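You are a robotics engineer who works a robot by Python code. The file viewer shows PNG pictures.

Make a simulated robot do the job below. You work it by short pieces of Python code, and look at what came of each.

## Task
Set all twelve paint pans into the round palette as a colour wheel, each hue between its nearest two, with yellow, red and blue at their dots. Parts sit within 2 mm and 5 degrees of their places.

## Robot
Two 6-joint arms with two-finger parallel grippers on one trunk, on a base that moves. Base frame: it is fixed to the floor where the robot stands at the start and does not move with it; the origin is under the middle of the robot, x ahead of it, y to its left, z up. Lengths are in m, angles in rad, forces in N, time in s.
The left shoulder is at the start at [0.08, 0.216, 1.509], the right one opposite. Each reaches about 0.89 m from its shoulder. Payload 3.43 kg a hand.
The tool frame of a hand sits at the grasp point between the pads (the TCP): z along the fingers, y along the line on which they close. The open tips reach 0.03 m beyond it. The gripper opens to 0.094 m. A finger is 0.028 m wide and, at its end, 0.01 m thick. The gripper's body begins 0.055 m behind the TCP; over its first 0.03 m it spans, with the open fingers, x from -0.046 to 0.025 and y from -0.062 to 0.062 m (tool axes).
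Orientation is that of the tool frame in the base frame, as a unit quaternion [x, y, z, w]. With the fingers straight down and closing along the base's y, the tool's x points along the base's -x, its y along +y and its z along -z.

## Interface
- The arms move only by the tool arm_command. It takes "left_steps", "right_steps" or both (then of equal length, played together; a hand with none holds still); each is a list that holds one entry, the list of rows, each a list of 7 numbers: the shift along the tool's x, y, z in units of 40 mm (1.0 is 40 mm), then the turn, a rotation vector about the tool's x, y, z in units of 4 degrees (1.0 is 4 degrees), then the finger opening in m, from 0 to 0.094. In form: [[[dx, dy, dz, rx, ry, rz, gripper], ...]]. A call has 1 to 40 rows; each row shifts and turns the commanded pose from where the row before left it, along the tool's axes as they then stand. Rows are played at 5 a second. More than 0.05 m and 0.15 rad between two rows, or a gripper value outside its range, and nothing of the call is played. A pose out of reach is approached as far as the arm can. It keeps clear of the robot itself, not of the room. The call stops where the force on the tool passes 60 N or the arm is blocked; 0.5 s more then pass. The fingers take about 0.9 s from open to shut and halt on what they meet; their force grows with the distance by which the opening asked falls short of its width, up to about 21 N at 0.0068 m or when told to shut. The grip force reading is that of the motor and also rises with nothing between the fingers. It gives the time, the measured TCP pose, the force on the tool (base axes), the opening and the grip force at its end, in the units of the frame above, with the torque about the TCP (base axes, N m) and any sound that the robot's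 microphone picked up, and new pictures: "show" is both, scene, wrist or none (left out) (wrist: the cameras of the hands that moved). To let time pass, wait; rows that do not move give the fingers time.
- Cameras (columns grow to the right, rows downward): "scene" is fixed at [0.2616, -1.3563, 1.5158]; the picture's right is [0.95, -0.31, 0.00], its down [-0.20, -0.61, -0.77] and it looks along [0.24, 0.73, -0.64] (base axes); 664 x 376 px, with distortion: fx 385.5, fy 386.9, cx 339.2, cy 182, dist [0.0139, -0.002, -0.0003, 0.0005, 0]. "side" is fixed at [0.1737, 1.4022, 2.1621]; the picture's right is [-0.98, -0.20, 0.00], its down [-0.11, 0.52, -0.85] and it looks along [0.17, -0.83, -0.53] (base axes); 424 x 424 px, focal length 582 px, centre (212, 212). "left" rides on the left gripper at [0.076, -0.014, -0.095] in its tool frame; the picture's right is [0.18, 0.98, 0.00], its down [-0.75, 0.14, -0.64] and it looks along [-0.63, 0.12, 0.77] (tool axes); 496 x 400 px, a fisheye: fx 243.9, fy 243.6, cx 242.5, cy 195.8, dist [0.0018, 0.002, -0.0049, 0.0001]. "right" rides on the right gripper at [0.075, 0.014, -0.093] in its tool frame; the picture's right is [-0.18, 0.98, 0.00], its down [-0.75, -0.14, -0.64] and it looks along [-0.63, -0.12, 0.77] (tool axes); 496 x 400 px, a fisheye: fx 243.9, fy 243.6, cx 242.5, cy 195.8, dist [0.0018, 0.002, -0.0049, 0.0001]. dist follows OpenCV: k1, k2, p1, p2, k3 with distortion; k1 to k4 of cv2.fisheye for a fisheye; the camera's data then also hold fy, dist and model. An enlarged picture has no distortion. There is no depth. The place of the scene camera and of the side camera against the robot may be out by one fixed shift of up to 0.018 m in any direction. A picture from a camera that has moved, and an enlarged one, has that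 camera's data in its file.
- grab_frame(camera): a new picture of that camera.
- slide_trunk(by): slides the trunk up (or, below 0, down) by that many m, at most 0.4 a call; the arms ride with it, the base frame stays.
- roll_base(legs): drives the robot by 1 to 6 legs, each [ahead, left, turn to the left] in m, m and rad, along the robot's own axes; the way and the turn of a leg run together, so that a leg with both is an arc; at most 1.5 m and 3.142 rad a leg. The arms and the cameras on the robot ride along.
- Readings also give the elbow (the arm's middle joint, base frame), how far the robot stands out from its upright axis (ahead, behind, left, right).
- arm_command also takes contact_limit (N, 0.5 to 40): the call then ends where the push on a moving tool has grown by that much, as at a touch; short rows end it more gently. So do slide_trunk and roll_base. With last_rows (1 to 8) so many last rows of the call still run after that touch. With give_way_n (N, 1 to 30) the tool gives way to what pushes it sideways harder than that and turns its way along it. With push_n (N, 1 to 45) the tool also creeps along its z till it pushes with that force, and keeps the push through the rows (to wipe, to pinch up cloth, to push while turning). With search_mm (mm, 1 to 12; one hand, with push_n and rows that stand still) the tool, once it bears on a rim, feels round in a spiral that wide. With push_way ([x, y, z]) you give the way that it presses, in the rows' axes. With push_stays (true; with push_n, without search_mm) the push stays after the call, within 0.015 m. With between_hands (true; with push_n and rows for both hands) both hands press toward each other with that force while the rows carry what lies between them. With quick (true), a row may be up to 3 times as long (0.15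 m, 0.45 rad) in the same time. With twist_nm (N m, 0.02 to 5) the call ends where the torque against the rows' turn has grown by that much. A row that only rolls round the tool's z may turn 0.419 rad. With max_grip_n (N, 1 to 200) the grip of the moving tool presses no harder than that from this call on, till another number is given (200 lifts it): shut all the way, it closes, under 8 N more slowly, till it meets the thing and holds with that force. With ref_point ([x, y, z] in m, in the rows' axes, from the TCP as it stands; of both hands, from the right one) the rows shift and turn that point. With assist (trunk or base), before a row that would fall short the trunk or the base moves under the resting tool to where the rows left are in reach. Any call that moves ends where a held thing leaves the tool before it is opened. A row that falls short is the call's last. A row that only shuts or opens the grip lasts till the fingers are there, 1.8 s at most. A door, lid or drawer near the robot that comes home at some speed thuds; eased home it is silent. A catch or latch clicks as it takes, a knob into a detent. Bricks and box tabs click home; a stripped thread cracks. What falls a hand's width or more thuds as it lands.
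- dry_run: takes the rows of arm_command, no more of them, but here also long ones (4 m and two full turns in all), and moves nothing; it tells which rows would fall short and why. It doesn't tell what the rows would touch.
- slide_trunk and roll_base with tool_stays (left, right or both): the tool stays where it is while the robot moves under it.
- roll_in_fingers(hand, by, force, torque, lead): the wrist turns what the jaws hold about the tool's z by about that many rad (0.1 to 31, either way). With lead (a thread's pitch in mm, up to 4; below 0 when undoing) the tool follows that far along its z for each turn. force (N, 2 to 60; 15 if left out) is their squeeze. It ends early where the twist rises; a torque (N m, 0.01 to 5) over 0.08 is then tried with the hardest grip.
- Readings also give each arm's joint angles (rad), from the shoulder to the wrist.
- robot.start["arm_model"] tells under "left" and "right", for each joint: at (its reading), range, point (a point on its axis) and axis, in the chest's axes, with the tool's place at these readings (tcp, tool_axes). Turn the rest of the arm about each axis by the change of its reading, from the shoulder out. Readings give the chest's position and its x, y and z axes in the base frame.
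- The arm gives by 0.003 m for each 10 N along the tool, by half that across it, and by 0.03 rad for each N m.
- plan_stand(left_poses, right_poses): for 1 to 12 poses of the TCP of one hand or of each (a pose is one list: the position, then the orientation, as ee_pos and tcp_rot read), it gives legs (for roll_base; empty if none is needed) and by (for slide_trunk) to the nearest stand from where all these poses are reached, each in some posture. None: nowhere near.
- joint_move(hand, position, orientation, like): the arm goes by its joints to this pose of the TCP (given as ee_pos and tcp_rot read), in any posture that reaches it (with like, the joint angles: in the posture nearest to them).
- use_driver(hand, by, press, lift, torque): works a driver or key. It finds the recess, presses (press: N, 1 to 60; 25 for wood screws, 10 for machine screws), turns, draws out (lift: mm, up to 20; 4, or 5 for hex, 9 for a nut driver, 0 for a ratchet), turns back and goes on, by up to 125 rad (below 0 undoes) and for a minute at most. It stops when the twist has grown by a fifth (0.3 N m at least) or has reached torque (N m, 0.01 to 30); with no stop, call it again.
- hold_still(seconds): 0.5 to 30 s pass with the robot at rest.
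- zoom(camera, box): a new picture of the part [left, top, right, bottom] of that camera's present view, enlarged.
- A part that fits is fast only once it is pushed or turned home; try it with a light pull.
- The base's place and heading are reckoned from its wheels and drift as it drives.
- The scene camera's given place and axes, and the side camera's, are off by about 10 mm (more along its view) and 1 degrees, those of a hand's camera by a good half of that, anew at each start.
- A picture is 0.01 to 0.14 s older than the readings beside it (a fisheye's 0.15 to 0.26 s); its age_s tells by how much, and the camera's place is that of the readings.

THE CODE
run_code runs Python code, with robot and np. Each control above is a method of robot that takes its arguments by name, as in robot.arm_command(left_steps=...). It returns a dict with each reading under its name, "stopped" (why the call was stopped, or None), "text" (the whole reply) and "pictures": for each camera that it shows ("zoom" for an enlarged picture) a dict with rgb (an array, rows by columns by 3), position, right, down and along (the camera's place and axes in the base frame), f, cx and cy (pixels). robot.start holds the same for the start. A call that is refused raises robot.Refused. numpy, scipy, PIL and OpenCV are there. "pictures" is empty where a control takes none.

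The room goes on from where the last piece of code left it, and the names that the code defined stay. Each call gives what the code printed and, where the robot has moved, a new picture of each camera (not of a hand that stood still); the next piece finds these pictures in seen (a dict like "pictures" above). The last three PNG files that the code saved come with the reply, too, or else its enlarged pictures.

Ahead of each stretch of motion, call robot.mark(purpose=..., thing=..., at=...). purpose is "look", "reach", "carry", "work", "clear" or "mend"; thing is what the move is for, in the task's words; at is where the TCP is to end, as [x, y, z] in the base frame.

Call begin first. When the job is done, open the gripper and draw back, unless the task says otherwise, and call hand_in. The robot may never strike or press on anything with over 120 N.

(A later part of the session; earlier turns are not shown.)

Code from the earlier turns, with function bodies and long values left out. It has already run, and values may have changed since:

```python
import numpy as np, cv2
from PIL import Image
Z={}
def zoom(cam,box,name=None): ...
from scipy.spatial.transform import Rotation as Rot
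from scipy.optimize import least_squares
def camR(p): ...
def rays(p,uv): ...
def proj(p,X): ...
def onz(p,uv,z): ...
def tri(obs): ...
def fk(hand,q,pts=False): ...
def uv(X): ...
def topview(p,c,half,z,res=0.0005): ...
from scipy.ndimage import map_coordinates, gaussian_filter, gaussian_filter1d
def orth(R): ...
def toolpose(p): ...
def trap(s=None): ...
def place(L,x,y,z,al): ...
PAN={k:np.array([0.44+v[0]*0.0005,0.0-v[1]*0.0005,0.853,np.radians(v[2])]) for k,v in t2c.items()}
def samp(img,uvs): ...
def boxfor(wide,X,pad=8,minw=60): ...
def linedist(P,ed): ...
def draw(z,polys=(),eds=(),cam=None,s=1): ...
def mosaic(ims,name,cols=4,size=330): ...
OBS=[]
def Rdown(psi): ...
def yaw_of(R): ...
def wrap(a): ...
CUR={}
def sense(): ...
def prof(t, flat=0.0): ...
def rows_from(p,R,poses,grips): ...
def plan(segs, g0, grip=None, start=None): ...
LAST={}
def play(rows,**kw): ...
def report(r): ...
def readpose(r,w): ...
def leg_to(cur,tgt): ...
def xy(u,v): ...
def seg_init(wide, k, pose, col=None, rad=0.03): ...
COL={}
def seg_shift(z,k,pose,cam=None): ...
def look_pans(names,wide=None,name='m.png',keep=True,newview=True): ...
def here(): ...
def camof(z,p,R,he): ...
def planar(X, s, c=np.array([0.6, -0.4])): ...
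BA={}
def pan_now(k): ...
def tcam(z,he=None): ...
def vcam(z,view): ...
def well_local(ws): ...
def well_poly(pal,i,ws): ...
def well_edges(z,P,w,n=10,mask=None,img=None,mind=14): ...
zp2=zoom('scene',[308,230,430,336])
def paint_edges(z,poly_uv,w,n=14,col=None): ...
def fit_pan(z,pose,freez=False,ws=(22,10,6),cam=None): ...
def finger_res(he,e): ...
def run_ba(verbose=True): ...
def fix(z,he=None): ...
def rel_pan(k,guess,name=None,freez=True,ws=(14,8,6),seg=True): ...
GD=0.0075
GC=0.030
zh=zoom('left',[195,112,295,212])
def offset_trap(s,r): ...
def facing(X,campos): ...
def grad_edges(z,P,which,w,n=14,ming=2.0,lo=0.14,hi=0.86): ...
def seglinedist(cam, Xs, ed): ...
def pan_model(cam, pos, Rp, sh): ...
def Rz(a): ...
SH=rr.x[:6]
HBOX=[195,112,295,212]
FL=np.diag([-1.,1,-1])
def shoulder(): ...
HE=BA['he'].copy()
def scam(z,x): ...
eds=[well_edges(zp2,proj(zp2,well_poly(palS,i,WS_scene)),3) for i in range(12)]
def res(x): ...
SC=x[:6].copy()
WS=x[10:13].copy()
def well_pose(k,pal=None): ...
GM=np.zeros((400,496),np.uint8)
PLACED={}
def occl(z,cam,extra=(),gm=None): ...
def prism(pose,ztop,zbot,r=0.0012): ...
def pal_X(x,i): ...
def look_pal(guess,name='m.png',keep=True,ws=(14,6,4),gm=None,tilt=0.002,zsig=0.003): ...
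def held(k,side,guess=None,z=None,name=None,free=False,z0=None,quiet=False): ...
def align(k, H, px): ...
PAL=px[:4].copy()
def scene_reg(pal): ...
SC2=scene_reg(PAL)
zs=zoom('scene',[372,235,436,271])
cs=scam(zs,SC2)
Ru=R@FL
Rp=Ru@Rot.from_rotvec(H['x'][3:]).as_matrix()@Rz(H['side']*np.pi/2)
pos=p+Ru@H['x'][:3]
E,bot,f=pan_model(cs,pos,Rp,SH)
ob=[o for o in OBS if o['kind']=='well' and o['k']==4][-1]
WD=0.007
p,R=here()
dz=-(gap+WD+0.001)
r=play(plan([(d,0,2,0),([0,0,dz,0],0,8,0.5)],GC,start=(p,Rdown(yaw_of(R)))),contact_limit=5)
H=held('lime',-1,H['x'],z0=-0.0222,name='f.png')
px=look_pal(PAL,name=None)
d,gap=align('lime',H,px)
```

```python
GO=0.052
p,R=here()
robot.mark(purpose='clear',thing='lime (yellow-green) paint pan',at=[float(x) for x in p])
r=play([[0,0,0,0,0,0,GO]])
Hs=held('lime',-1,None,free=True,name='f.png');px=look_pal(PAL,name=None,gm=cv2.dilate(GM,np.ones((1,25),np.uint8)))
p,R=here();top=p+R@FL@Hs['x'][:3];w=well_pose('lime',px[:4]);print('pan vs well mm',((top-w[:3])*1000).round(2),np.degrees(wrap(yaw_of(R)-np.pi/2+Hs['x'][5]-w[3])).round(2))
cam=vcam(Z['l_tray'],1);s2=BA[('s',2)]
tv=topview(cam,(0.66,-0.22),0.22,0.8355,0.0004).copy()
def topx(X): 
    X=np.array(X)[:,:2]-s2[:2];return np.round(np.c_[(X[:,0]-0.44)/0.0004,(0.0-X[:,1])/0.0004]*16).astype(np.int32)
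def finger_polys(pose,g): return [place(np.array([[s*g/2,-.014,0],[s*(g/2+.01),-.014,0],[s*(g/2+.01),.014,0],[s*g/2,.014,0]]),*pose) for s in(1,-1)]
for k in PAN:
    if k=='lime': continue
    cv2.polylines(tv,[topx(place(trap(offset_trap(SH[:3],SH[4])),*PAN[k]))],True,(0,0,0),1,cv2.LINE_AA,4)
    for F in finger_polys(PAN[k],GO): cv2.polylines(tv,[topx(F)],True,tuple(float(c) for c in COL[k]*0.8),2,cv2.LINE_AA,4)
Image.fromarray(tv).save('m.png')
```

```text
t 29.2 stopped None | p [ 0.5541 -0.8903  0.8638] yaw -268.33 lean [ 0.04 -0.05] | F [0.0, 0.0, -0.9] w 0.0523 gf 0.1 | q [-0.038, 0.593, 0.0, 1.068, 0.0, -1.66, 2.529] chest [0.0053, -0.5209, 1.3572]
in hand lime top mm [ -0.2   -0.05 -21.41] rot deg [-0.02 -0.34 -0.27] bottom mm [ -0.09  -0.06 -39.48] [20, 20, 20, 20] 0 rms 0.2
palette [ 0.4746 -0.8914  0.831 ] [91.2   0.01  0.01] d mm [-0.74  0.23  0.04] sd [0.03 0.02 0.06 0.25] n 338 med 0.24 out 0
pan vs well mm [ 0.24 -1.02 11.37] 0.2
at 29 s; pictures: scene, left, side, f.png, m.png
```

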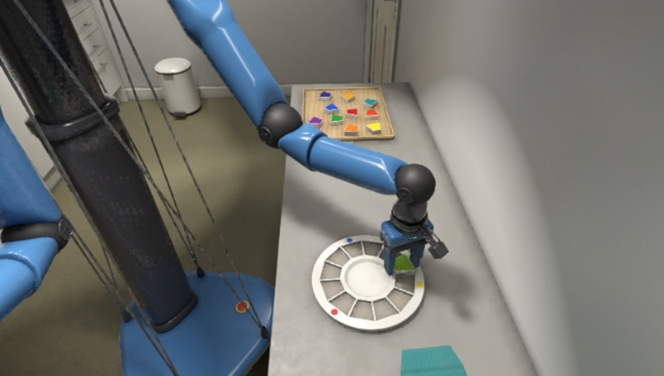

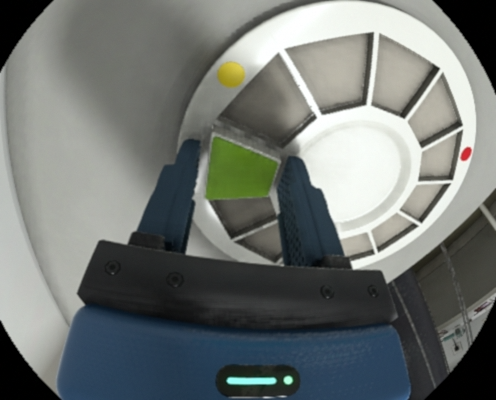

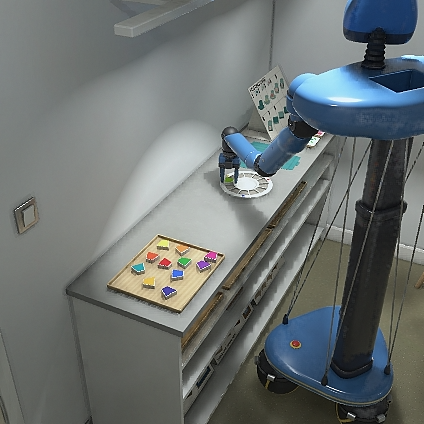

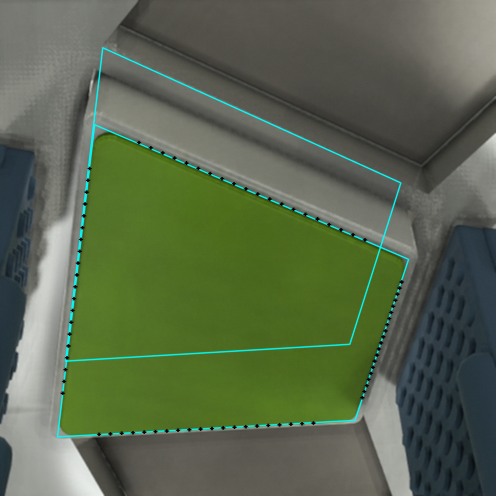

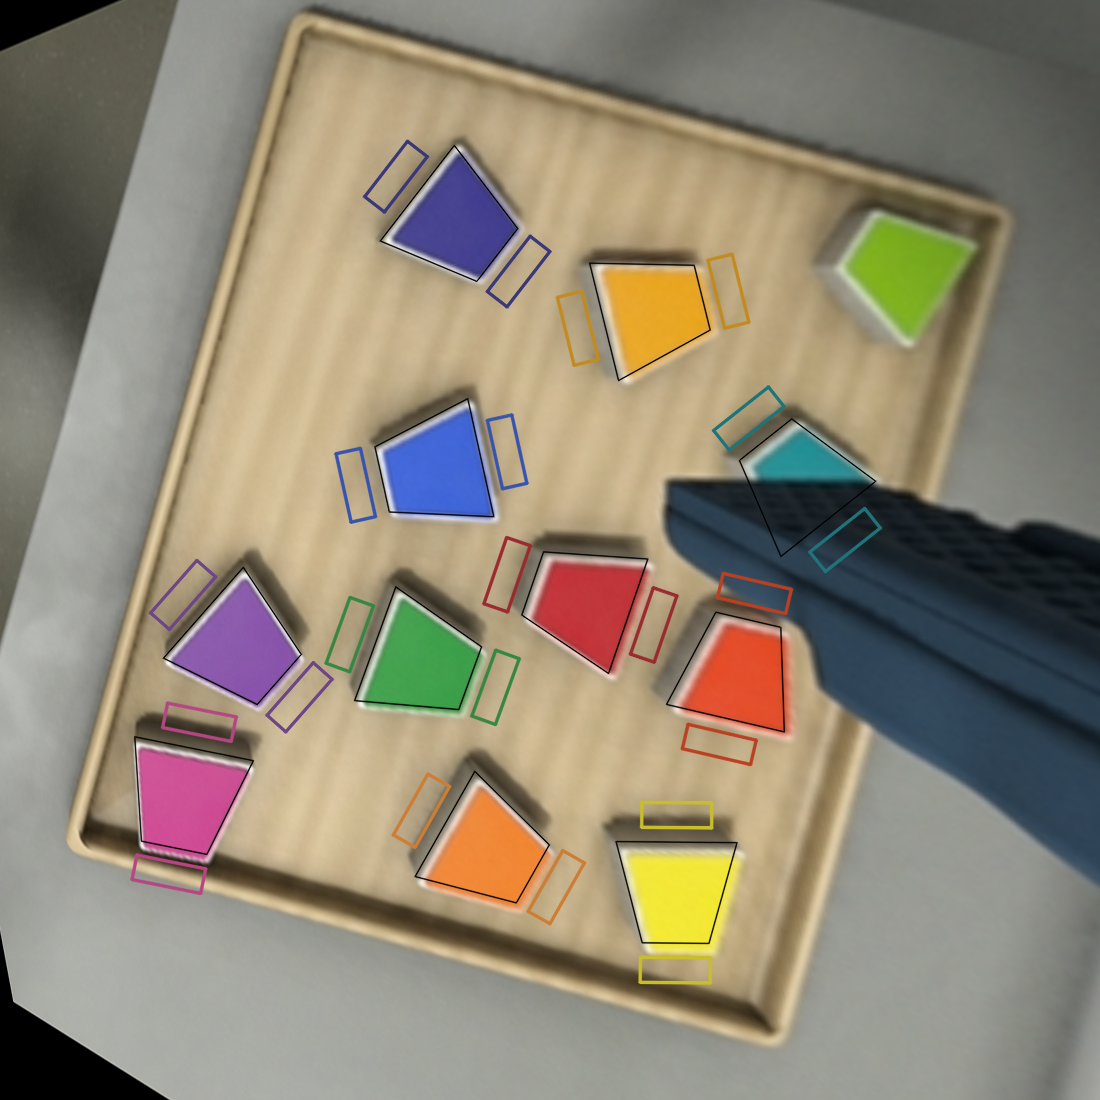

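```python
def chroma_edges(z,P,w,n=20,k=None,skip=None):
    img=gaussian_filter(z['rgb'].astype(float),(0.7,0.7,0));Hh,W=img.shape[:2];c=P.mean(0);out=[];t=np.arange(-w-4,w+6,0.25)
    ref=COL[k]-COL[k].mean();ref/=np.linalg.norm(ref)
    for e in range(4):
        a,b=P[e],P[(e+1)%4];d=(b-a)/np.linalg.norm(b-a);nn=np.array([d[1],-d[0]])
        if nn@(a-c)<0: nn=-nn
        for f in np.linspace(0.14,0.86,n):
            p0=a+(b-a)*f;uvs=p0+t[:,None]*nn
            if skip is not None and skip(p0,e): continue
            if uvs.min()<3 or uvs[:,0].max()>W-4 or uvs[:,1].max()>Hh-4: continue
            pr=np.mean([samp(img,uvs+s*d) for s in(-2,0,2)],0);ch=pr-pr.mean(1,keepdims=True);s=ch@ref
            s0=np.median(s[:8])
            if s0<10 or s0<0.8*np.linalg.norm(np.median(ch[:8],0)): continue
            i=np.argmax(s<0.55*s0)
            if s[i]>=0.55*s0 or i<8: continue
            lo=s[i:i+16].min();hi=np.median(s[max(0,i-20):max(1,i-10)])
            if lo>0.35*s0: continue
            m=(lo+hi)/2;j=i+np.argmin(s[i:i+16])
            while j>0 and s[j]<m: j-=1
            out.append((e,*(p0+(t[j]+0.25*(s[j]-m)/(s[j]-s[j+1]))*nn)))
    return np.array(out).reshape(-1,3)
def held(k,side,guess=None,z=None,name=None,free=False,bottom=True,quiet=False,box=None):
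    z=zoom('left',HBOX if box is None else box) if z is None else z
    cam=camof(z,np.zeros(3),FL,HE);al=side*np.pi/2
    x=np.array([0,0,-0.0222,0,0,0.]) if guess is None else guess.copy()
    x0=np.r_[x[:3],0,0,0];x0[1]=x0[1] if free else 0
    sg=np.array([0.004,0.004,0.003,0.003,0.003,0.05]) if free else np.array([0.004,0.0004,0.002,0.004,0.01,0.006])
    mod=lambda x:pan_model(cam,x[:3],Rot.from_rotvec(x[3:]).as_matrix()@Rz(al),SH)
    skip=None if free else (lambda q,e:e in(0,2) and q[0]<200 and q[1]>262)
    for it,w in enumerate((26,10,6,5)):
        E,bot,f=mod(x);ed=chroma_edges(z,proj(cam,E[:,0]),w,k=k,skip=skip)
        be=grad_edges(z,proj(cam,bot),[e for e in(1,3) if f[e]>0.15],7,n=20) if it>=2 and bottom and not free else np.zeros((0,3))
        def res(x):
            E,bot,f=mod(x)
            return np.r_[seglinedist(cam,E,ed)/0.8,linedist(proj(cam,bot),be)/0.8,(x-x0)/sg]
        rr=least_squares(res,x,loss='soft_l1',x_scale=sg);x=rr.x
    E,bot,f=mod(x);e=res(x)[:-6]*0.8;Rp=Rot.from_rotvec(x[3:]).as_matrix();b=x[:3]-SH[5]*Rp[:,2]
    cnt=[int((ed[:,0]==i).sum()) for i in range(4)]
    if not quiet: print('in hand',k,'top mm',(x[:3]*1000).round(2),'rot deg',np.degrees(x[3:]).round(2),'bottom mm',(b*1000).round(2),cnt,len(be),'rms',np.sqrt(np.mean(e**2)).round(2))
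    im=draw(z,[E[:,0]]+([bot] if len(be) else []),[ed,be],cam=cam)
    if name: Image.fromarray(im).save(name)
    return dict(x=x,b=b,im=im,side=side,rms=np.sqrt(np.mean(e**2)),cnt=cnt,z=z)
h1=held('lime',-1,free=True)
h2=held('lime',-1,z=zh,bottom=False)
for hh in(0.0181,0.0185,0.019):
    SH[5]=hh;h3=held('lime',-1,z=zh)
SH[5]=0.0185
mosaic([h1['im'],h2['im'],h3['im']],'m.png',3,496)
```

```text
in hand lime top mm [  0.34   0.01 -21.97] rot deg [-0.02 -0.43 -0.31] bottom mm [  0.48   0.   -40.04] [20, 20, 20, 20] 0 rms 0.15
in hand lime top mm [  0.4    0.03 -22.27] rot deg [-0.05 -0.82 -0.3 ] bottom mm [  0.65   0.01 -40.35] [8, 20, 20, 20] 0 rms 0.21
in hand lime top mm [  0.16  -0.02 -21.94] rot deg [-0.23 -0.52 -0.41] bottom mm [  0.32  -0.1  -40.03] [8, 20, 20, 20] 20 rms 0.3
in hand lime top mm [  0.43   0.04 -22.32] rot deg [-0.03 -0.86 -0.26] bottom mm [  0.71   0.03 -40.82] [8, 20, 20, 20] 20 rms 0.19
in hand lime top mm [  0.74   0.1  -22.77] rot deg [ 0.15 -1.3  -0.09] bottom mm [  1.17   0.15 -41.77] [8, 20, 20, 20] 20 rms 0.4
at 29 s; pictures: m.png
```

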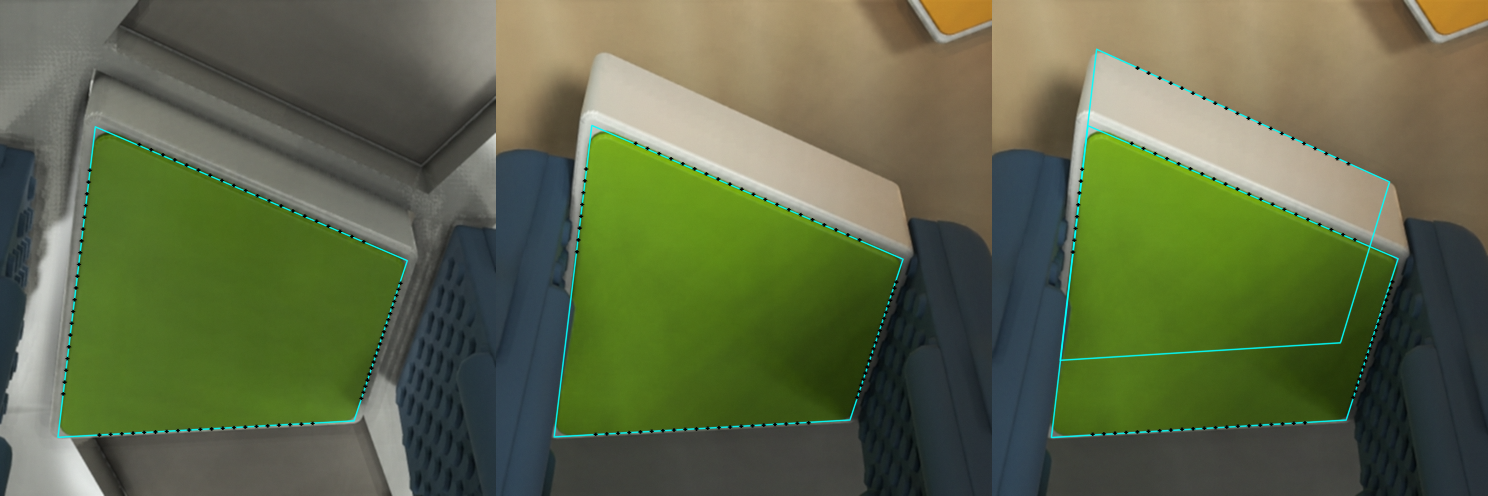

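```python
SH[5]=0.0183
PLACED['lime']=None
NAME={'lime':'lime (yellow-green)','indigo':'indigo (blue-violet)','magenta':'magenta (red-violet)','teal':'teal (blue-green)','verm':'vermilion (red-orange)','amber':'amber (yellow-orange)'}
def nm(k): return NAME.get(k,k)+' paint pan'
# side, hand heading at the pick, hand heading at the well (degrees, unwrapped)
JOB={'indigo':(1,52,31),'violet':(1,49,61),'magenta':(1,-11,91),'teal':(-1,38,-209),'orange':(-1,-119.5,1),'green':(1,70,-59),'blue':(1,-78,1),'red':(-1,71,-59),'verm':(-1,-13,-29),'yellow':(1,-0.5,-119),'amber':(-1,-76,31)}
PSI=[np.radians(91)]
def psi_now():
    PSI[0]+=wrap(yaw_of(here()[1])-PSI[0]);return PSI[0]
def near(a,ref): return ref+wrap(a-ref)
def nrows(d,flat=0.5):
    v=2/(1+flat);return int(np.ceil(max(np.hypot(d[0],d[1])*v/0.047,abs(d[3])*v/0.145,6)))
ZC=0.897
def sweep(target,psi1,g,lift_rows,go_row,zc=ZC):
    p,R=here();psi=psi_now();d=[target[0]-p[0],target[1]-p[1],0,psi1-psi]
    flat=0.55;n=nrows(d,flat)
    while go_row+n+1>38: flat+=0.05;n=nrows(d,flat)
    segs=[([0,0,zc-p[2],0],0,lift_rows,0),(d,go_row,n,flat),([0,0,target[2]-zc,0],go_row+n-4,5,0)]
    rows=plan(segs,g,start=(p,Rdown(psi)));t=robot.dry_run(left_steps=[rows])['text']
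    assert 'every row is in reach' in t,t
    return rows
def to_pick(k,release=None,g=GO):
    side,a,b=JOB[k];psi1=near(PAN[k][3]-side*np.pi/2,np.radians(a));tg=[PAN[k][0],PAN[k][1],PAN[k][2]+0.03+0.012]
    rows=sweep(tg,psi1,g,4,2,zc=0.895)
    if release:
        robot.mark(purpose='clear',thing=nm(release),at=[float(x) for x in here()[0]]);rows=[[0,0,0,0,0,0,g]]+rows
    robot.mark(purpose='reach',thing=nm(k),at=[float(x) for x in tg])
    r=play(rows);PSI[0]=psi1
    return hover_look(k)
def hover_look(k,name='f.png'):
    side=JOB[k][0];p,R=here();Ru=R@FL
    X=place(trap(),*PAN[k]);box=boxfor(CUR['wide'],X,pad=14);z=zoom('left',box)
    g=seg_shift(z,k,PAN[k]);x=np.r_[Ru.T@(g[:3]-p),0,0,wrap(g[3]-yaw_of(R)-side*np.pi/2)]
    h=held(k,side,x,z=z,free=True,name=name)
    print('vs known place mm',((p+Ru@h['x'][:3]-PAN[k][:3])*1000).round(2));return h
h=to_pick('indigo')
```

```text
rows 26 max step 0.0454 0.039
t 34.8 stopped None | p [ 0.6283 -0.0846  0.8796] yaw 51.96 lean [-0.11 -0.04] | F [1.3, 0.7, -1.0] w 0.0523 gf 0.0 | q [1.621, 0.564, 0.0, 1.168, -0.002, -1.735, 0.176] chest [0.0052, -0.5206, 1.3572]
in hand indigo top mm [ -4.46   2.49 -39.28] rot deg [-0.06 -0.52  0.27] bottom mm [ -4.29   2.47 -57.57] [20, 20, 20, 20] 0 rms 0.17
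vs known place mm [-1.37 -1.01  0.13]
at 35 s; pictures: scene, left, side, f.png
```

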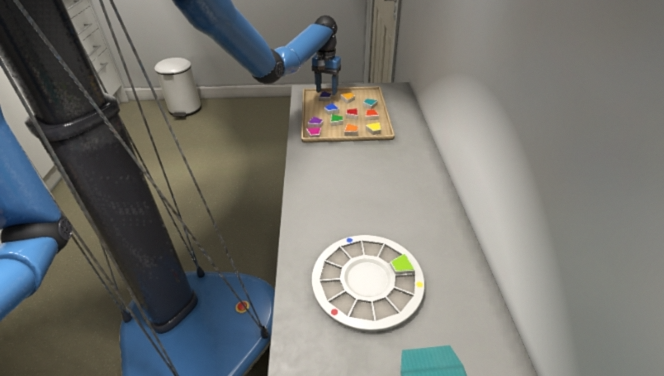

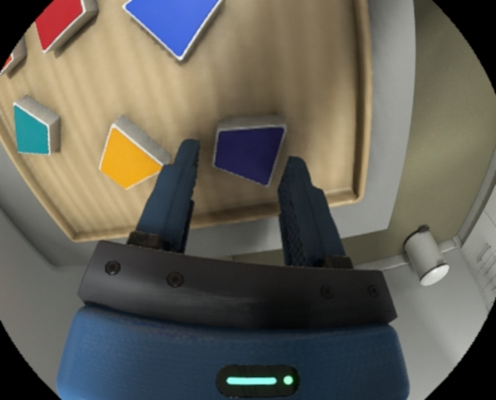

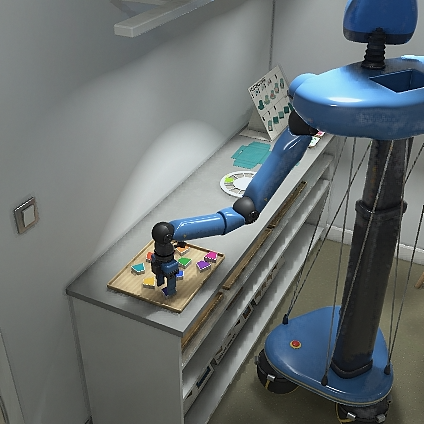

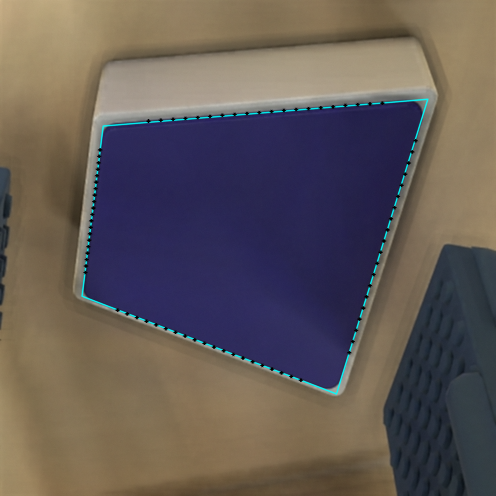

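```python
CMD={'R':Rot.from_euler('x',np.radians(-0.17)).as_matrix()@Rdown(np.radians(51.9))}
def play(rows,**kw):
    r=robot.arm_command(left_steps=[rows],**kw);LAST.clear();LAST.update(r)
    for a in rows: CMD['R']=CMD['R']@Rot.from_rotvec(np.array(a[3:6])*np.radians(4)).as_matrix()
    report(r);return r
def psi_now():
    PSI[0]+=wrap(yaw_of(CMD['R'])-PSI[0]);return PSI[0]
def sweep(target,psi1,g,lift_rows,go_row,zc=ZC):
    p,R=here();psi=psi_now();d=[target[0]-p[0],target[1]-p[1],0,psi1-psi]
    flat=0.55;n=nrows(d,flat)
    while go_row+n+1>39: flat+=0.05;n=nrows(d,flat)
    segs=[([0,0,zc-p[2],0],0,lift_rows,0),(d,go_row,n,flat),([0,0,target[2]-zc,0],go_row+n-4,5,0)]
    rows=plan(segs,g,start=(p,CMD['R']));t=robot.dry_run(left_steps=[rows])['text']
    assert 'every row is in reach' in t,t
    return rows
def hbox(side): return [195,112,295,212] if side<0 else [197,112,305,220]
def descend(k,h,gd=GD,g=GO,yoff=0.0):
    p,R=here();psi=psi_now();d=R@FL@(h['x'][:3]+[0,yoff,0.03-gd])
    assert np.hypot(d[0],d[1])<0.012 and min(h['cnt'])>=8 and h['rms']<1,('check',d)
    lat=np.hypot(d[0],d[1])>0.003
    rows=plan([([d[0],d[1],0,h['x'][5]],0,3,0),([0,0,d[2],0],1 if lat else 0,6,0.4)],g,start=(p,CMD['R']))
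    robot.mark(purpose='reach',thing=nm(k),at=[float(x) for x in p+d])
    r=play(rows,contact_limit=6)
    return held(k,JOB[k][0],np.array([0,-yoff,gd-0.03,0,0,0]),free=True,box=hbox(JOB[k][0]),name='f.png')
def close(k,hs):
    robot.mark(purpose='reach',thing=nm(k),at=[float(x) for x in here()[0]])
    r=play([[0,0,0,0,0,0,GC]]);g=hs['x'].copy();g[1]=0;g[5]=0
    return held(k,JOB[k][0],g,bottom=False,box=hbox(JOB[k][0]),name='m.png')
hs=descend('indigo',h)
if LAST['stopped'] is None and np.abs(hs['x'][:2]).max()<0.002: H=close('indigo',hs)
```

```text
rows 7 max step 0.004 0.003
t 36.5 stopped None | p [ 0.6237 -0.0871  0.8627] yaw 52.07 lean [-0.24 -0.  ] | F [0.6, -0.4, 0.3] w 0.0523 gf 0.1 | q [1.623, 0.545, 0.0, 1.15, -0.002, -1.698, 0.176] chest [0.0053, -0.5205, 1.3572]
in hand indigo top mm [  1.18   0.38 -23.45] rot deg [-0.12 -0.76  0.23] bottom mm [  1.42   0.35 -41.75] [20, 20, 20, 20] 0 rms 0.24
t 37.3 stopped None | p [ 0.6244 -0.0875  0.8621] yaw 52.58 lean [-0.2   0.01] | F [-0.1, 0.8, -0.4] w 0.0403 gf 20.7 | q [1.623, 0.545, 0.0, 1.148, -0.002, -1.696, 0.185] chest [0.0053, -0.5205, 1.3572]
in hand indigo top mm [  1.16   0.06 -22.05] rot deg [-0.41 -1.01 -0.49] bottom mm [  1.48  -0.07 -40.35] [20, 20, 7, 20] 0 rms 0.32
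at 37 s; pictures: scene, left, side, f.png, m.png
```

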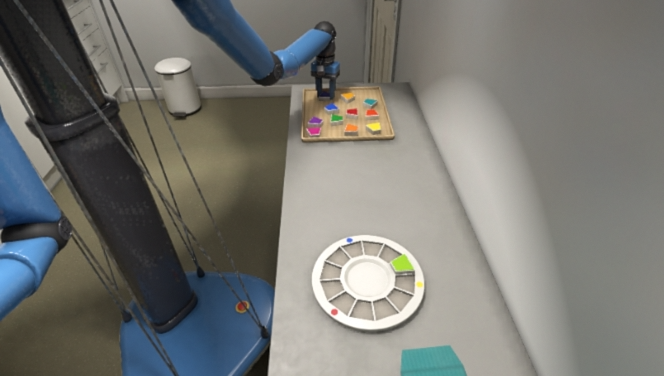

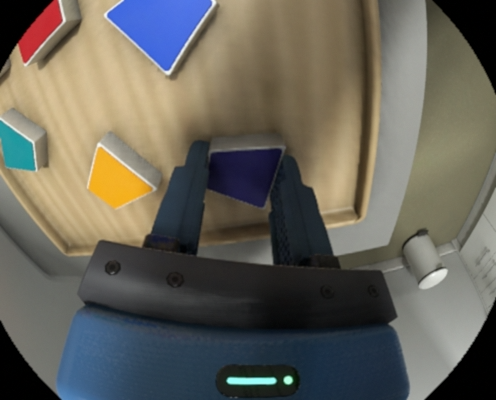

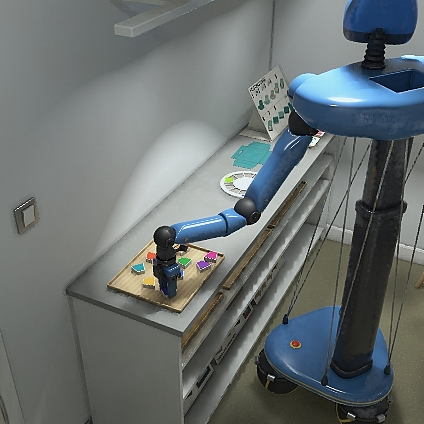

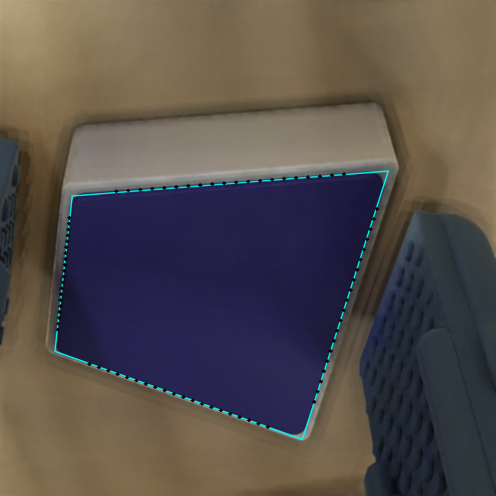

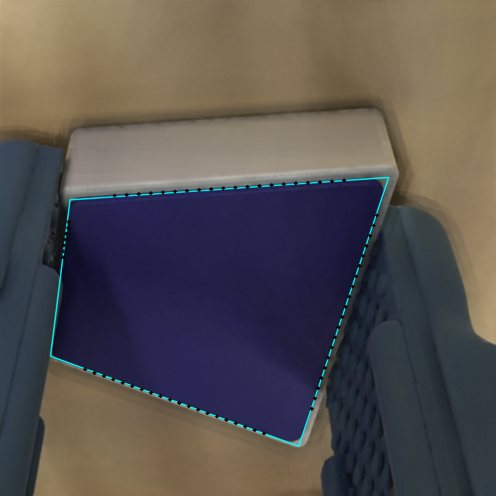

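```python
FLAT=[]   # (camera in world, k, centre, heading, z picture, z known?)
def addflat(k,h,p,R,zknown=True):
    cam=camof(h['z'],p,R,HE);X=p+R@FL@h['x'][:3];al=yaw_of(R)+h['side']*np.pi/2+h['x'][5]
    FLAT.append([cam,k,X,al,h['z'],zknown])
addflat('indigo',h,np.array([0.6283,-0.0846,0.8796]),Rot.from_rotvec(np.radians([-0.04,0.11,0])).as_matrix()@Rdown(np.radians(51.96)))
addflat('indigo',hs,np.array([0.6237,-0.0871,0.8630]),Rot.from_rotvec(np.radians([0,0.22,0])).as_matrix()@Rdown(np.radians(52.07)))
addflat('lime',h1,np.array([0.5541,-0.8903,0.8638]),Rot.from_rotvec(np.radians([-0.03,-0.08,0])).as_matrix()@Rdown(np.radians(91.6)),False)
for ob in OBS:
    if ob['kind']=='pan' and ob['view']>=5:
        k=ob['k'];a=BA[k];X=planar([a[0],a[1],BA['z'][0]],BA[('s',ob['stand'])])
        FLAT.append([vcam(ob['z'],ob['view']),k,X,a[2]+BA[('s',ob['stand'])][2],ob['z'],True])
EDS=[]
for cam,k,X,al,z,zk in FLAT:
    E,bot,f=pan_model(cam,X,Rz(al),SH);ed=chroma_edges(z,proj(cam,E[:,0]),6,k=k)
    ed=ed[np.abs(seglinedist(cam,E,ed))<3.5];EDS.append(ed)
def res(x,split=False):
    out=[]
    for i,((cam,k,X,al,z,zk),ed) in enumerate(zip(FLAT,EDS)):
        q=x[4+6*i:10+6*i];E,bot,f=pan_model(cam,X+q[:3],Rot.from_rotvec(q[3:]).as_matrix()@Rz(al),[*x[:4],SH[4],SH[5]])
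        out.append(np.r_[seglinedist(cam,E,ed)/0.8,(X[2]+q[2]-0.8404)/(0.0003 if zk else 0.05),q[3:5]/0.001])
    return out if split else np.concatenate(out)
rr=least_squares(res,np.r_[SH[:4],np.zeros(6*len(FLAT))],loss='soft_l1',x_scale=0.001)
print(rr.x[:4]*1000,SH*1000);print(np.round([np.sqrt(np.mean(e**2))*0.8 for e in res(rr.x,True)],2))
for i,F in enumerate(FLAT): q=rr.x[4+6*i:10+6*i];print(F[1],(q[:3]*1000).round(2),round(F[2][2]+q[2],5),np.degrees(q[3:]).round(2),len(EDS[i]))
```

```text
[22.9871 12.6812 19.2646  0.5267] [23.0705 12.6974 19.3438  0.2985  0.8594 18.3   ]
[0.18 0.29 0.14 0.16 0.13 0.06 0.23 0.12 0.14 0.2  0.15 0.22 0.17]
indigo [-0.08 -0.21  0.49] 0.84083 [ 0.02 -0.01  0.04] 80
indigo [-0.13 -0.29  0.56] 0.84011 [ 0.05 -0.04  0.05] 80
lime [ 0.07 -0.24  0.45] 0.84228 [ 0.03 -0.01  0.02] 80
amber [-0.23  0.21 -0.12] 0.8403 [-0.03 -0.   -0.01] 80
indigo [-0.62  0.41 -0.33] 0.84008 [-0.    0.   -0.03] 80
lime [-0.01  0.12  0.09] 0.8405 [ 0.   -0.   -0.05] 74
indigo [-0.26  1.37 -0.36] 0.84006 [-0.02 -0.09 -0.11] 80
blue [-0.13  0.46  0.03] 0.84044 [-0.04 -0.    0.05] 80
teal [ 0.39  0.72 -0.26] 0.84015 [-0.02  0.01  0.09] 80
green [-0.13  0.22  0.09] 0.8405 [-0.02  0.06  0.06] 80
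violet [-0.57  0.35 -0.05] 0.84036 [-0.01  0.01 -0.08] 80
orange [ 0.06 -0.06  0.67] 0.84108 [-0.  0.  0.] 80
yellow [ 0.01 -0.04  0.25] 0.84066 [-0.    0.01 -0.  ] 80
at 37 s; pictures: none, as the robot has not moved
```

```python
SH[:4]=rr.x[:4];SH[4]=0.00095
for hh in(0.0181,0.0185,0.0189):
    SH[5]=hh;held('lime',-1,z=zh)
SH[5]=0.0185
H=held('indigo',1,H['x'],z=H['z'],bottom=False)
def carry(k,H,gap=0.015):
    side,a,b=JOB[k];w=well_pose(k);psi1=near(w[3]-side*np.pi/2,np.radians(b))
    tg=np.r_[w[:2],w[2]+gap]-Rz(psi1)@H['b']
    rows=sweep(tg,psi1,GC,5,3)
    robot.mark(purpose='carry',thing=nm(k),at=[float(x) for x in tg])
    r=play(rows);PSI[0]=psi1
    print('landed off mm',((here()[0]-tg)*1000).round(2))
    return over_well(k,H)
def over_well(k,H,bottom=True,name='m.png'):
    H=held(k,H['side'],H['x'],box=hbox(H['side']),name='f.png',bottom=bottom)
    px=look_pal(PAL,name=name);d,gap=align(k,H,px)
    return H,px,d,gap
H,px,d,gap=carry('indigo',H)
```

```text
in hand lime top mm [  0.13  -0.03 -21.79] rot deg [-0.06 -0.44 -0.3 ] bottom mm [  0.27  -0.05 -39.89] [8, 20, 20, 20] 20 rms 0.14
in hand lime top mm [  0.39   0.03 -22.16] rot deg [ 0.1  -0.78 -0.16] bottom mm [  0.64   0.06 -40.66] [8, 20, 20, 20] 20 rms 0.26
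in hand lime top mm [  0.65   0.08 -22.55] rot deg [ 0.27 -1.14 -0.01] bottom mm [  1.03   0.17 -41.45] [8, 20, 20, 20] 20 rms 0.52
in hand indigo top mm [  0.97   0.01 -21.66] rot deg [-0.27 -0.66 -0.39] bottom mm [  1.18  -0.07 -40.16] [20, 20, 7, 20] 0 rms 0.3
rows 25 max step 0.0468 0.022
Traceback (most recent call last):
  File "code39", line 19, in <module>
    H,px,d,gap=carry('indigo',H)
               ~~~~~^^^^^^^^^^^^
  File "code39", line 10, in carry
    rows=sweep(tg,psi1,GC,5,3)
  File "code37", line 15, in sweep
    assert 'every row is in reach' in t,t
           ^^^^^^^^^^^^^^^^^^^^^^^^^^^^
AssertionError: left hand would fall short: row 11, 13 (row 11: joint 5 at its end (1 is at the shoulder); short by 0.024 m and 0.017 rad; another posture of the arm reaches the last pose; with assist the robot looks for a place from which the rows are in reach)
at 37 s; pictures: scene, side
```

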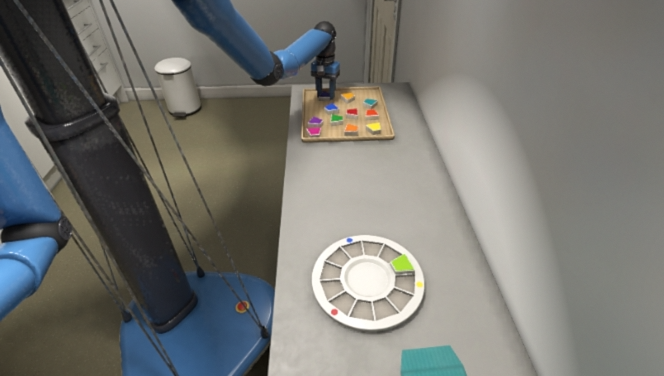

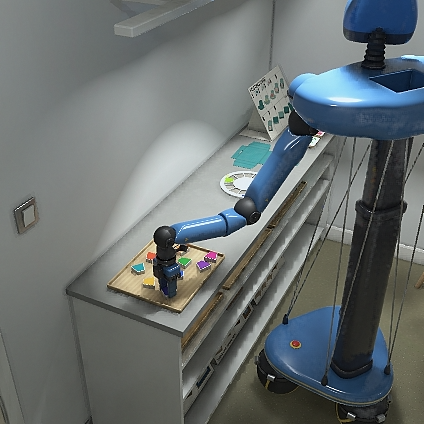

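```python
SH[5]=0.0181
def ik2(r,dz):
    f=lambda q:(lambda T:[T[0]-0.0797-r,T[2]-dz])(fk('left',[0,q[0],0,q[1],0,-q[0]-q[1],0])[0])
    s=least_squares(f,[0.4,1.3],bounds=([-1.15,0.035],[2.16,2.565]));return s.x,-s.x.sum(),np.linalg.norm(s.fun)
for ch in(1.357,1.38,1.39,1.40):
    print(ch,[(r_,z_,ik2(r_,z_-ch)[0].round(2).tolist(),ik2(r_,z_-ch)[1].round(3)) for r_,z_ in((0.597,0.863),(0.589,0.863),(0.37,0.893),(0.32,0.893),(0.26,0.893),(0.45,0.897))])
```

```text
1.357 [(0.597, 0.863, [0.79, 0.71], np.float64(-1.499)), (0.589, 0.863, [0.74, 0.79], np.float64(-1.537)), (0.37, 0.893, [0.08, 1.92], np.float64(-2.002)), (0.32, 0.893, [-0.05, 2.07], np.float64(-2.02)), (0.26, 0.893, [-0.22, 2.23], np.float64(-2.013)), (0.45, 0.897, [0.29, 1.65], np.float64(-1.942))]
1.38 [(0.597, 0.863, [0.82, 0.57], np.float64(-1.391)), (0.589, 0.863, [0.77, 0.67], np.float64(-1.441)), (0.37, 0.893, [0.06, 1.87], np.float64(-1.93)), (0.32, 0.893, [-0.07, 2.02], np.float64(-1.946)), (0.26, 0.893, [-0.24, 2.17], np.float64(-1.935)), (0.45, 0.897, [0.28, 1.59], np.float64(-1.875))]
1.39 [(0.597, 0.863, [0.85, 0.48], np.float64(-1.329)), (0.589, 0.863, [0.79, 0.6], np.float64(-1.392)), (0.37, 0.893, [0.06, 1.84], np.float64(-1.899)), (0.32, 0.893, [-0.08, 1.99], np.float64(-1.914)), (0.26, 0.893, [-0.25, 2.15], np.float64(-1.902)), (0.45, 0.897, [0.28, 1.57], np.float64(-1.845))]
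1.4 [(0.597, 0.863, [0.91, 0.32], np.float64(-1.233)), (0.589, 0.863, [0.81, 0.52], np.float64(-1.335)), (0.37, 0.893, [0.05, 1.82], np.float64(-1.869)), (0.32, 0.893, [-0.08, 1.97], np.float64(-1.882)), (0.26, 0.893, [-0.25, 2.12], np.float64(-1.869)), (0.45, 0.897, [0.27, 1.54], np.float64(-1.815))]
at 37 s; pictures: none, as the robot has not moved
```

```python
p,R=here()
robot.mark(purpose='carry',thing=nm('indigo'),at=[float(p[0]),float(p[1]),float(p[2]+0.025)])
r=robot.slide_trunk(by=0.025);LAST.clear();LAST.update(r);report(r)
ZC=0.895
def carry(k,H,gap=0.015,lift=5,go=3):
    side,a,b=JOB[k];w=well_pose(k);psi1=near(w[3]-side*np.pi/2,np.radians(b))
    tg=np.r_[w[:2],w[2]+gap]-Rz(psi1)@H['b']
    rows=sweep(tg,psi1,GC,lift,go,zc=ZC)
    robot.mark(purpose='carry',thing=nm(k),at=[float(x) for x in tg])
    r=play(rows);PSI[0]=psi1
    print('landed off mm',((here()[0]-tg)*1000).round(2))
    return over_well(k,H)
H=held('indigo',1,H['x'],box=hbox(1))
H,px,d,gap=carry('indigo',H,lift=3,go=0)
```

```text
t 38.3 stopped None | p [ 0.6243 -0.0869  0.8865] yaw 52.56 lean [-0.15 -0.01] | F [-0.1, -0.6, 0.5] w 0.0403 gf 20.9 | q [1.623, 0.545, 0.0, 1.148, -0.002, -1.696, 0.183] chest [0.0059, -0.5221, 1.3816]
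in hand indigo top mm [  0.87   0.1  -21.58] rot deg [-1.01 -0.76 -0.66] bottom mm [  1.11  -0.22 -39.67] [20, 20, 7, 20] 20 rms 0.48
rows 22 max step 0.0468 0.022
t 42.9 stopped None | p [ 0.4361 -0.8234  0.8858] yaw 31.55 lean [-0.33 -0.21] | F [-0.1, -0.7, -0.2] w 0.0403 gf 21.2 | q [-0.168, 0.227, 0.0, 1.635, 0.007, -1.862, 1.611] chest [0.0057, -0.5223, 1.3816]
landed off mm [ 1.84 -1.06  1.27]
in hand indigo top mm [  0.92  -0.04 -21.41] rot deg [-0.12 -0.13 -0.22] bottom mm [  0.96  -0.08 -39.51] [20, 20, 7, 13] 20 rms 0.15
palette [ 0.4765 -0.8938  0.8306] [91.18 -0.12  0.06] d mm [ 1.14 -2.16 -0.36] sd [0.02 0.02 0.04 0.22] n 346 med 0.23 out 0
off (hand x,y) mm [-0.69 -0.74] turn -0.14 gap mm 16.78
at 43 s; pictures: scene, right, left, side, f.png, m.png
```

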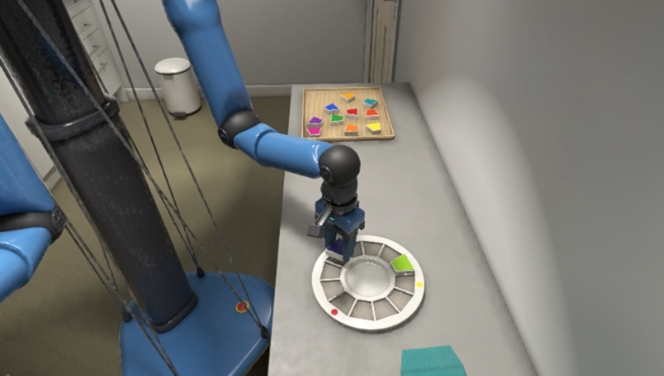

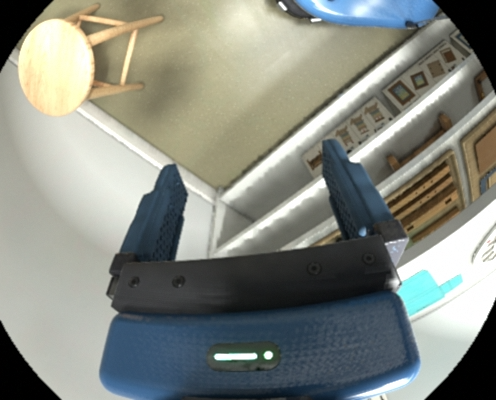

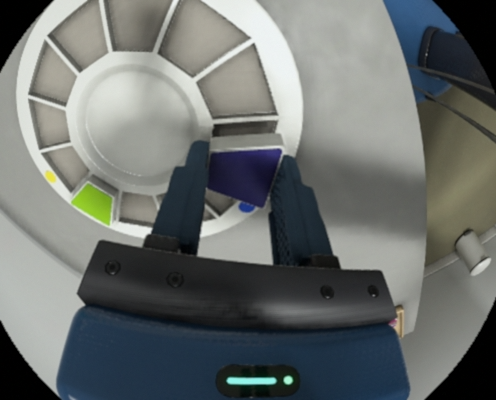

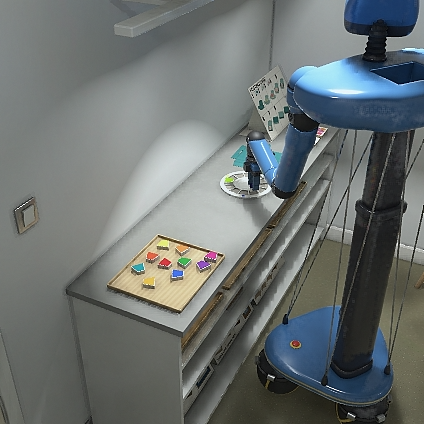

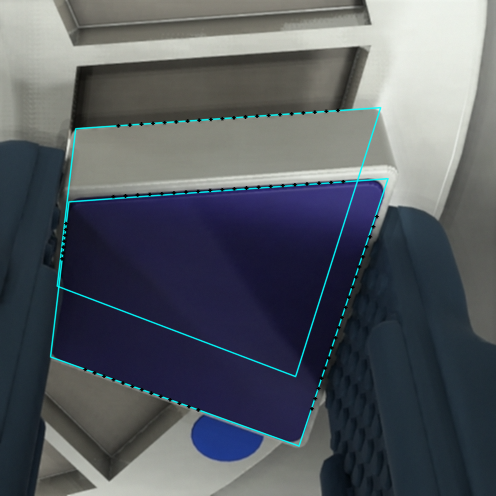

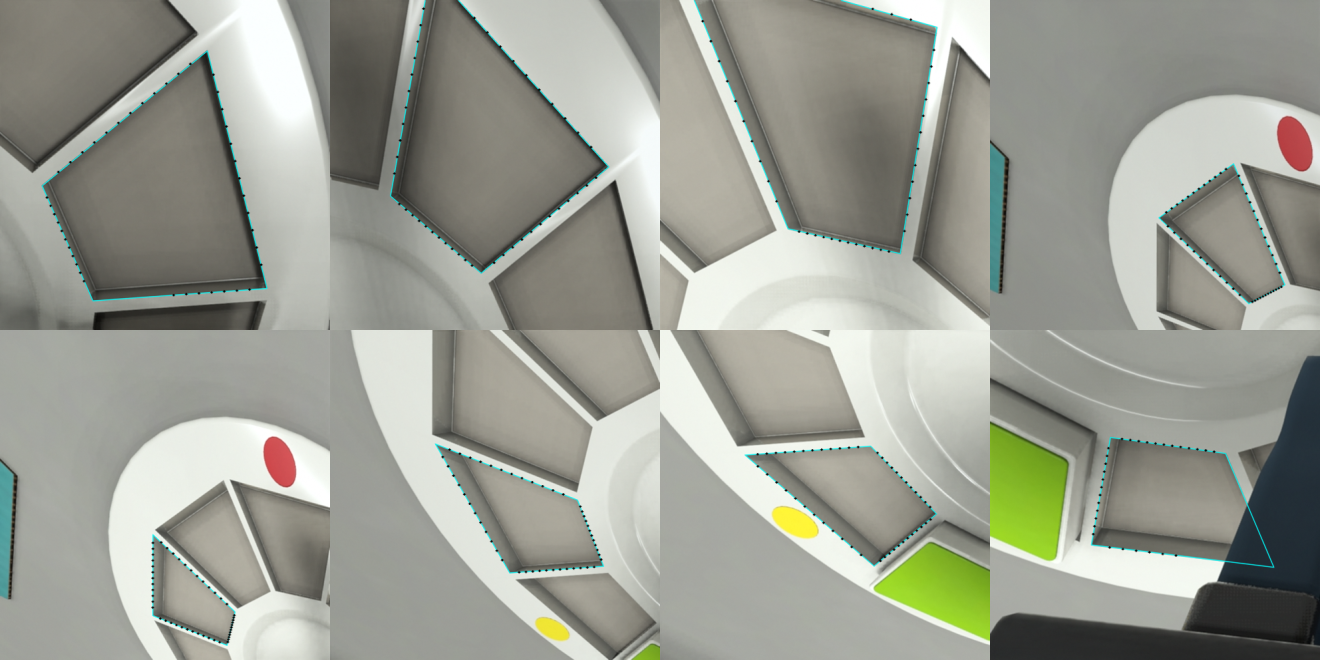

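```python
def lower(k,H,px,d,gap,to=0.003):
    global PAL
    PAL=px[:4].copy();p,R=here();psi_now();dz=to-gap
    assert np.hypot(d[0],d[1])<0.008 and abs(d[3])<0.06 and H['rms']<1
    robot.mark(purpose='carry',thing=nm(k),at=[float(x) for x in p+d[:3]+[0,0,dz]])
    r=play(plan([(d,0,3,0),([0,0,dz,0],0,4,0)],GC,start=(p,CMD['R'])))
    H2=held(k,H['side'],H['x'],box=hbox(H['side']),name='f.png')
    if H2['rms']>H['rms']+0.15 and np.abs(H2['x'][:3]-H['x'][:3]).max()<0.001: H2=H
    px=look_pal(PAL,name=None,ws=(8,5,4));d,gap=align(k,H2,px)
    return H2,px,d,gap
def seat(k,H,px,d,gap):
    global PAL
    PAL=px[:4].copy();p,R=here();psi_now();dz=-(gap+WD+0.0013)
    robot.mark(purpose='carry',thing=nm(k),at=[float(x) for x in p+d[:3]+[0,0,dz]])
    r=play(plan([(d,0,2,0),([0,0,dz,0],0,7,0.5)],GC,start=(p,CMD['R'])),contact_limit=5)
    H2=held(k,H['side'],H['x'],box=hbox(H['side']),name='f.png',bottom=False)
    px=look_pal(PAL,name=None,ws=(8,5,4));d,gap=align(k,H2,px)
    return H2,px,d,gap
H,px,d,gap=lower('indigo',H,px,d,gap)
if np.hypot(d[0],d[1])<0.0012: H,px,d,gap=seat('indigo',H,px,d,gap)
```

```text
rows 4 max step 0.0057 0.001
t 44.0 stopped None | p [ 0.4341 -0.8243  0.8721] yaw 31.04 lean [-0.28 -0.07] | F [-0.1, 0.2, -0.5] w 0.0403 gf 21.2 | q [-0.169, 0.22, 0.0, 1.599, 0.005, -1.82, 1.602] chest [0.0056, -0.5223, 1.3816]
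in hand indigo top mm [  0.89  -0.07 -21.37] rot deg [-0.06 -0.05 -0.19] bottom mm [  0.91  -0.09 -39.47] [20, 20, 7, 20] 20 rms 0.14
palette [ 0.4768 -0.8934  0.8302] [91.16 -0.03  0.05] d mm [ 0.27  0.36 -0.4 ] sd [0.02 0.02 0.04 0.22] n 338 med 0.22 out 0
off (hand x,y) mm [ 0.48 -0.82] turn 0.35 gap mm 3.29
rows 7 max step 0.0022 0.003
t 45.6 stopped None | p [ 0.4347 -0.825   0.8633] yaw 31.72 lean [-0.24 -0.07] | F [-0.7, -0.5, 3.5] w 0.0403 gf 20.6 | q [-0.169, 0.222, 0.0, 1.567, 0.003, -1.789, 1.611] chest [0.0047, -0.5217, 1.3813]
in hand indigo top mm [  0.97  -0.04 -21.47] rot deg [-0.04 -0.12 -0.22] bottom mm [  1.01  -0.05 -39.57] [20, 20, 7, 20] 0 rms 0.17
palette [ 0.4764 -0.8931  0.8312] [91.25 -0.02 -0.03] d mm [-0.42  0.29  1.06] sd [0.02 0.02 0.04 0.23] n 329 med 0.25 out 0
off (hand x,y) mm [0.17 0.42] turn -0.15 gap mm -7.39
at 46 s; pictures: scene, left, side, f.png
```

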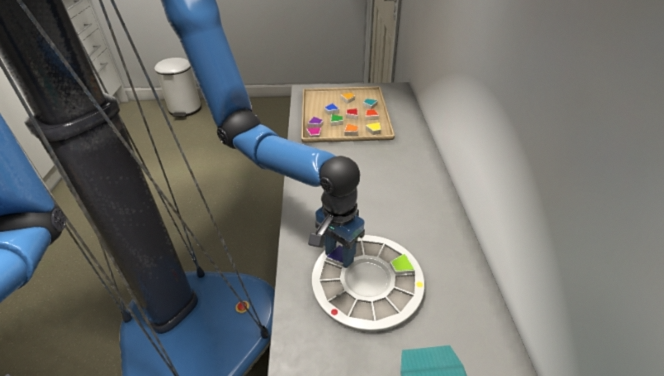

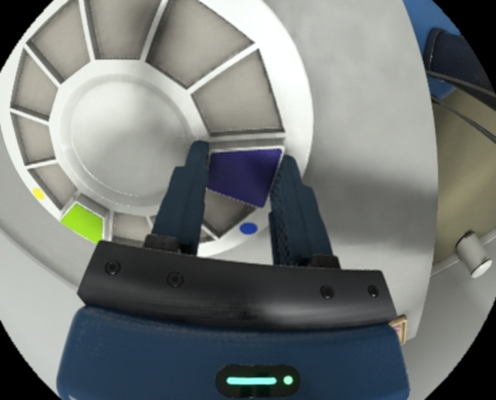

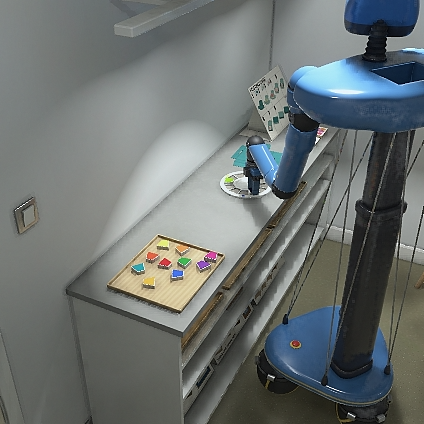

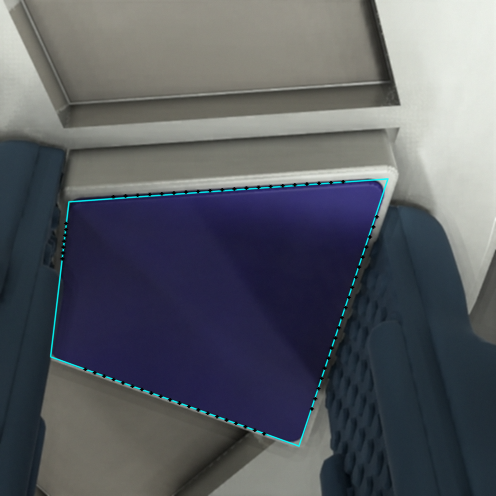

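```python
PAL=px[:4].copy();PLACED['indigo']=None
for k in PAN: PAN[k][:2]+=[0.0003,-0.0012]
def to_pick(k,release=None,g=GO,gopen=GO):
    side,a,b=JOB[k];psi1=near(PAN[k][3]-side*np.pi/2,np.radians(a));tg=[PAN[k][0],PAN[k][1],PAN[k][2]+0.03+0.012]
    rows=sweep(tg,psi1,gopen,4,2,zc=0.893)
    for a_ in rows[5:]: a_[6]=g
    if release:
        robot.mark(purpose='clear',thing=nm(release),at=[float(x) for x in here()[0]]);play([[0,0,0,0,0,0,gopen]])
    robot.mark(purpose='reach',thing=nm(k),at=[float(x) for x in tg])
    r=play(rows);PSI[0]=psi1
    return hover_look(k)
h=to_pick('violet',release='indigo')
zoom('left',[215,0,415,150],'m')
```

```text
rows 19 max step 0.0468 0.024
t 47.0 stopped None | p [ 0.4347 -0.8252  0.8632] yaw 31.69 lean [-0.3  -0.06] | F [-0.5, -0.4, 1.0] w 0.0525 gf 0.4 | q [-0.169, 0.222, 0.0, 1.567, 0.005, -1.791, 1.611] chest [0.0052, -0.5221, 1.3812]
t 51.0 stopped None | p [ 0.5371 -0.2544  0.8803] yaw 48.56 lean [-0.36 -0.3 ] | F [0.3, 0.2, -0.9] w 0.0524 gf 0.0 | q [1.442, 0.054, 0.0, 1.833, 0.0, -1.895, 0.297] chest [0.005, -0.5222, 1.3812]
in hand violet top mm [  0.66  -0.43 -39.4 ] rot deg [-0.04 -0.43  0.14] bottom mm [  0.79  -0.44 -57.5 ] [20, 20, 20, 20] 0 rms 0.16
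vs known place mm [-1.28  0.22  0.41]
at 51 s; pictures: scene, left, side, f.png, m.png
```

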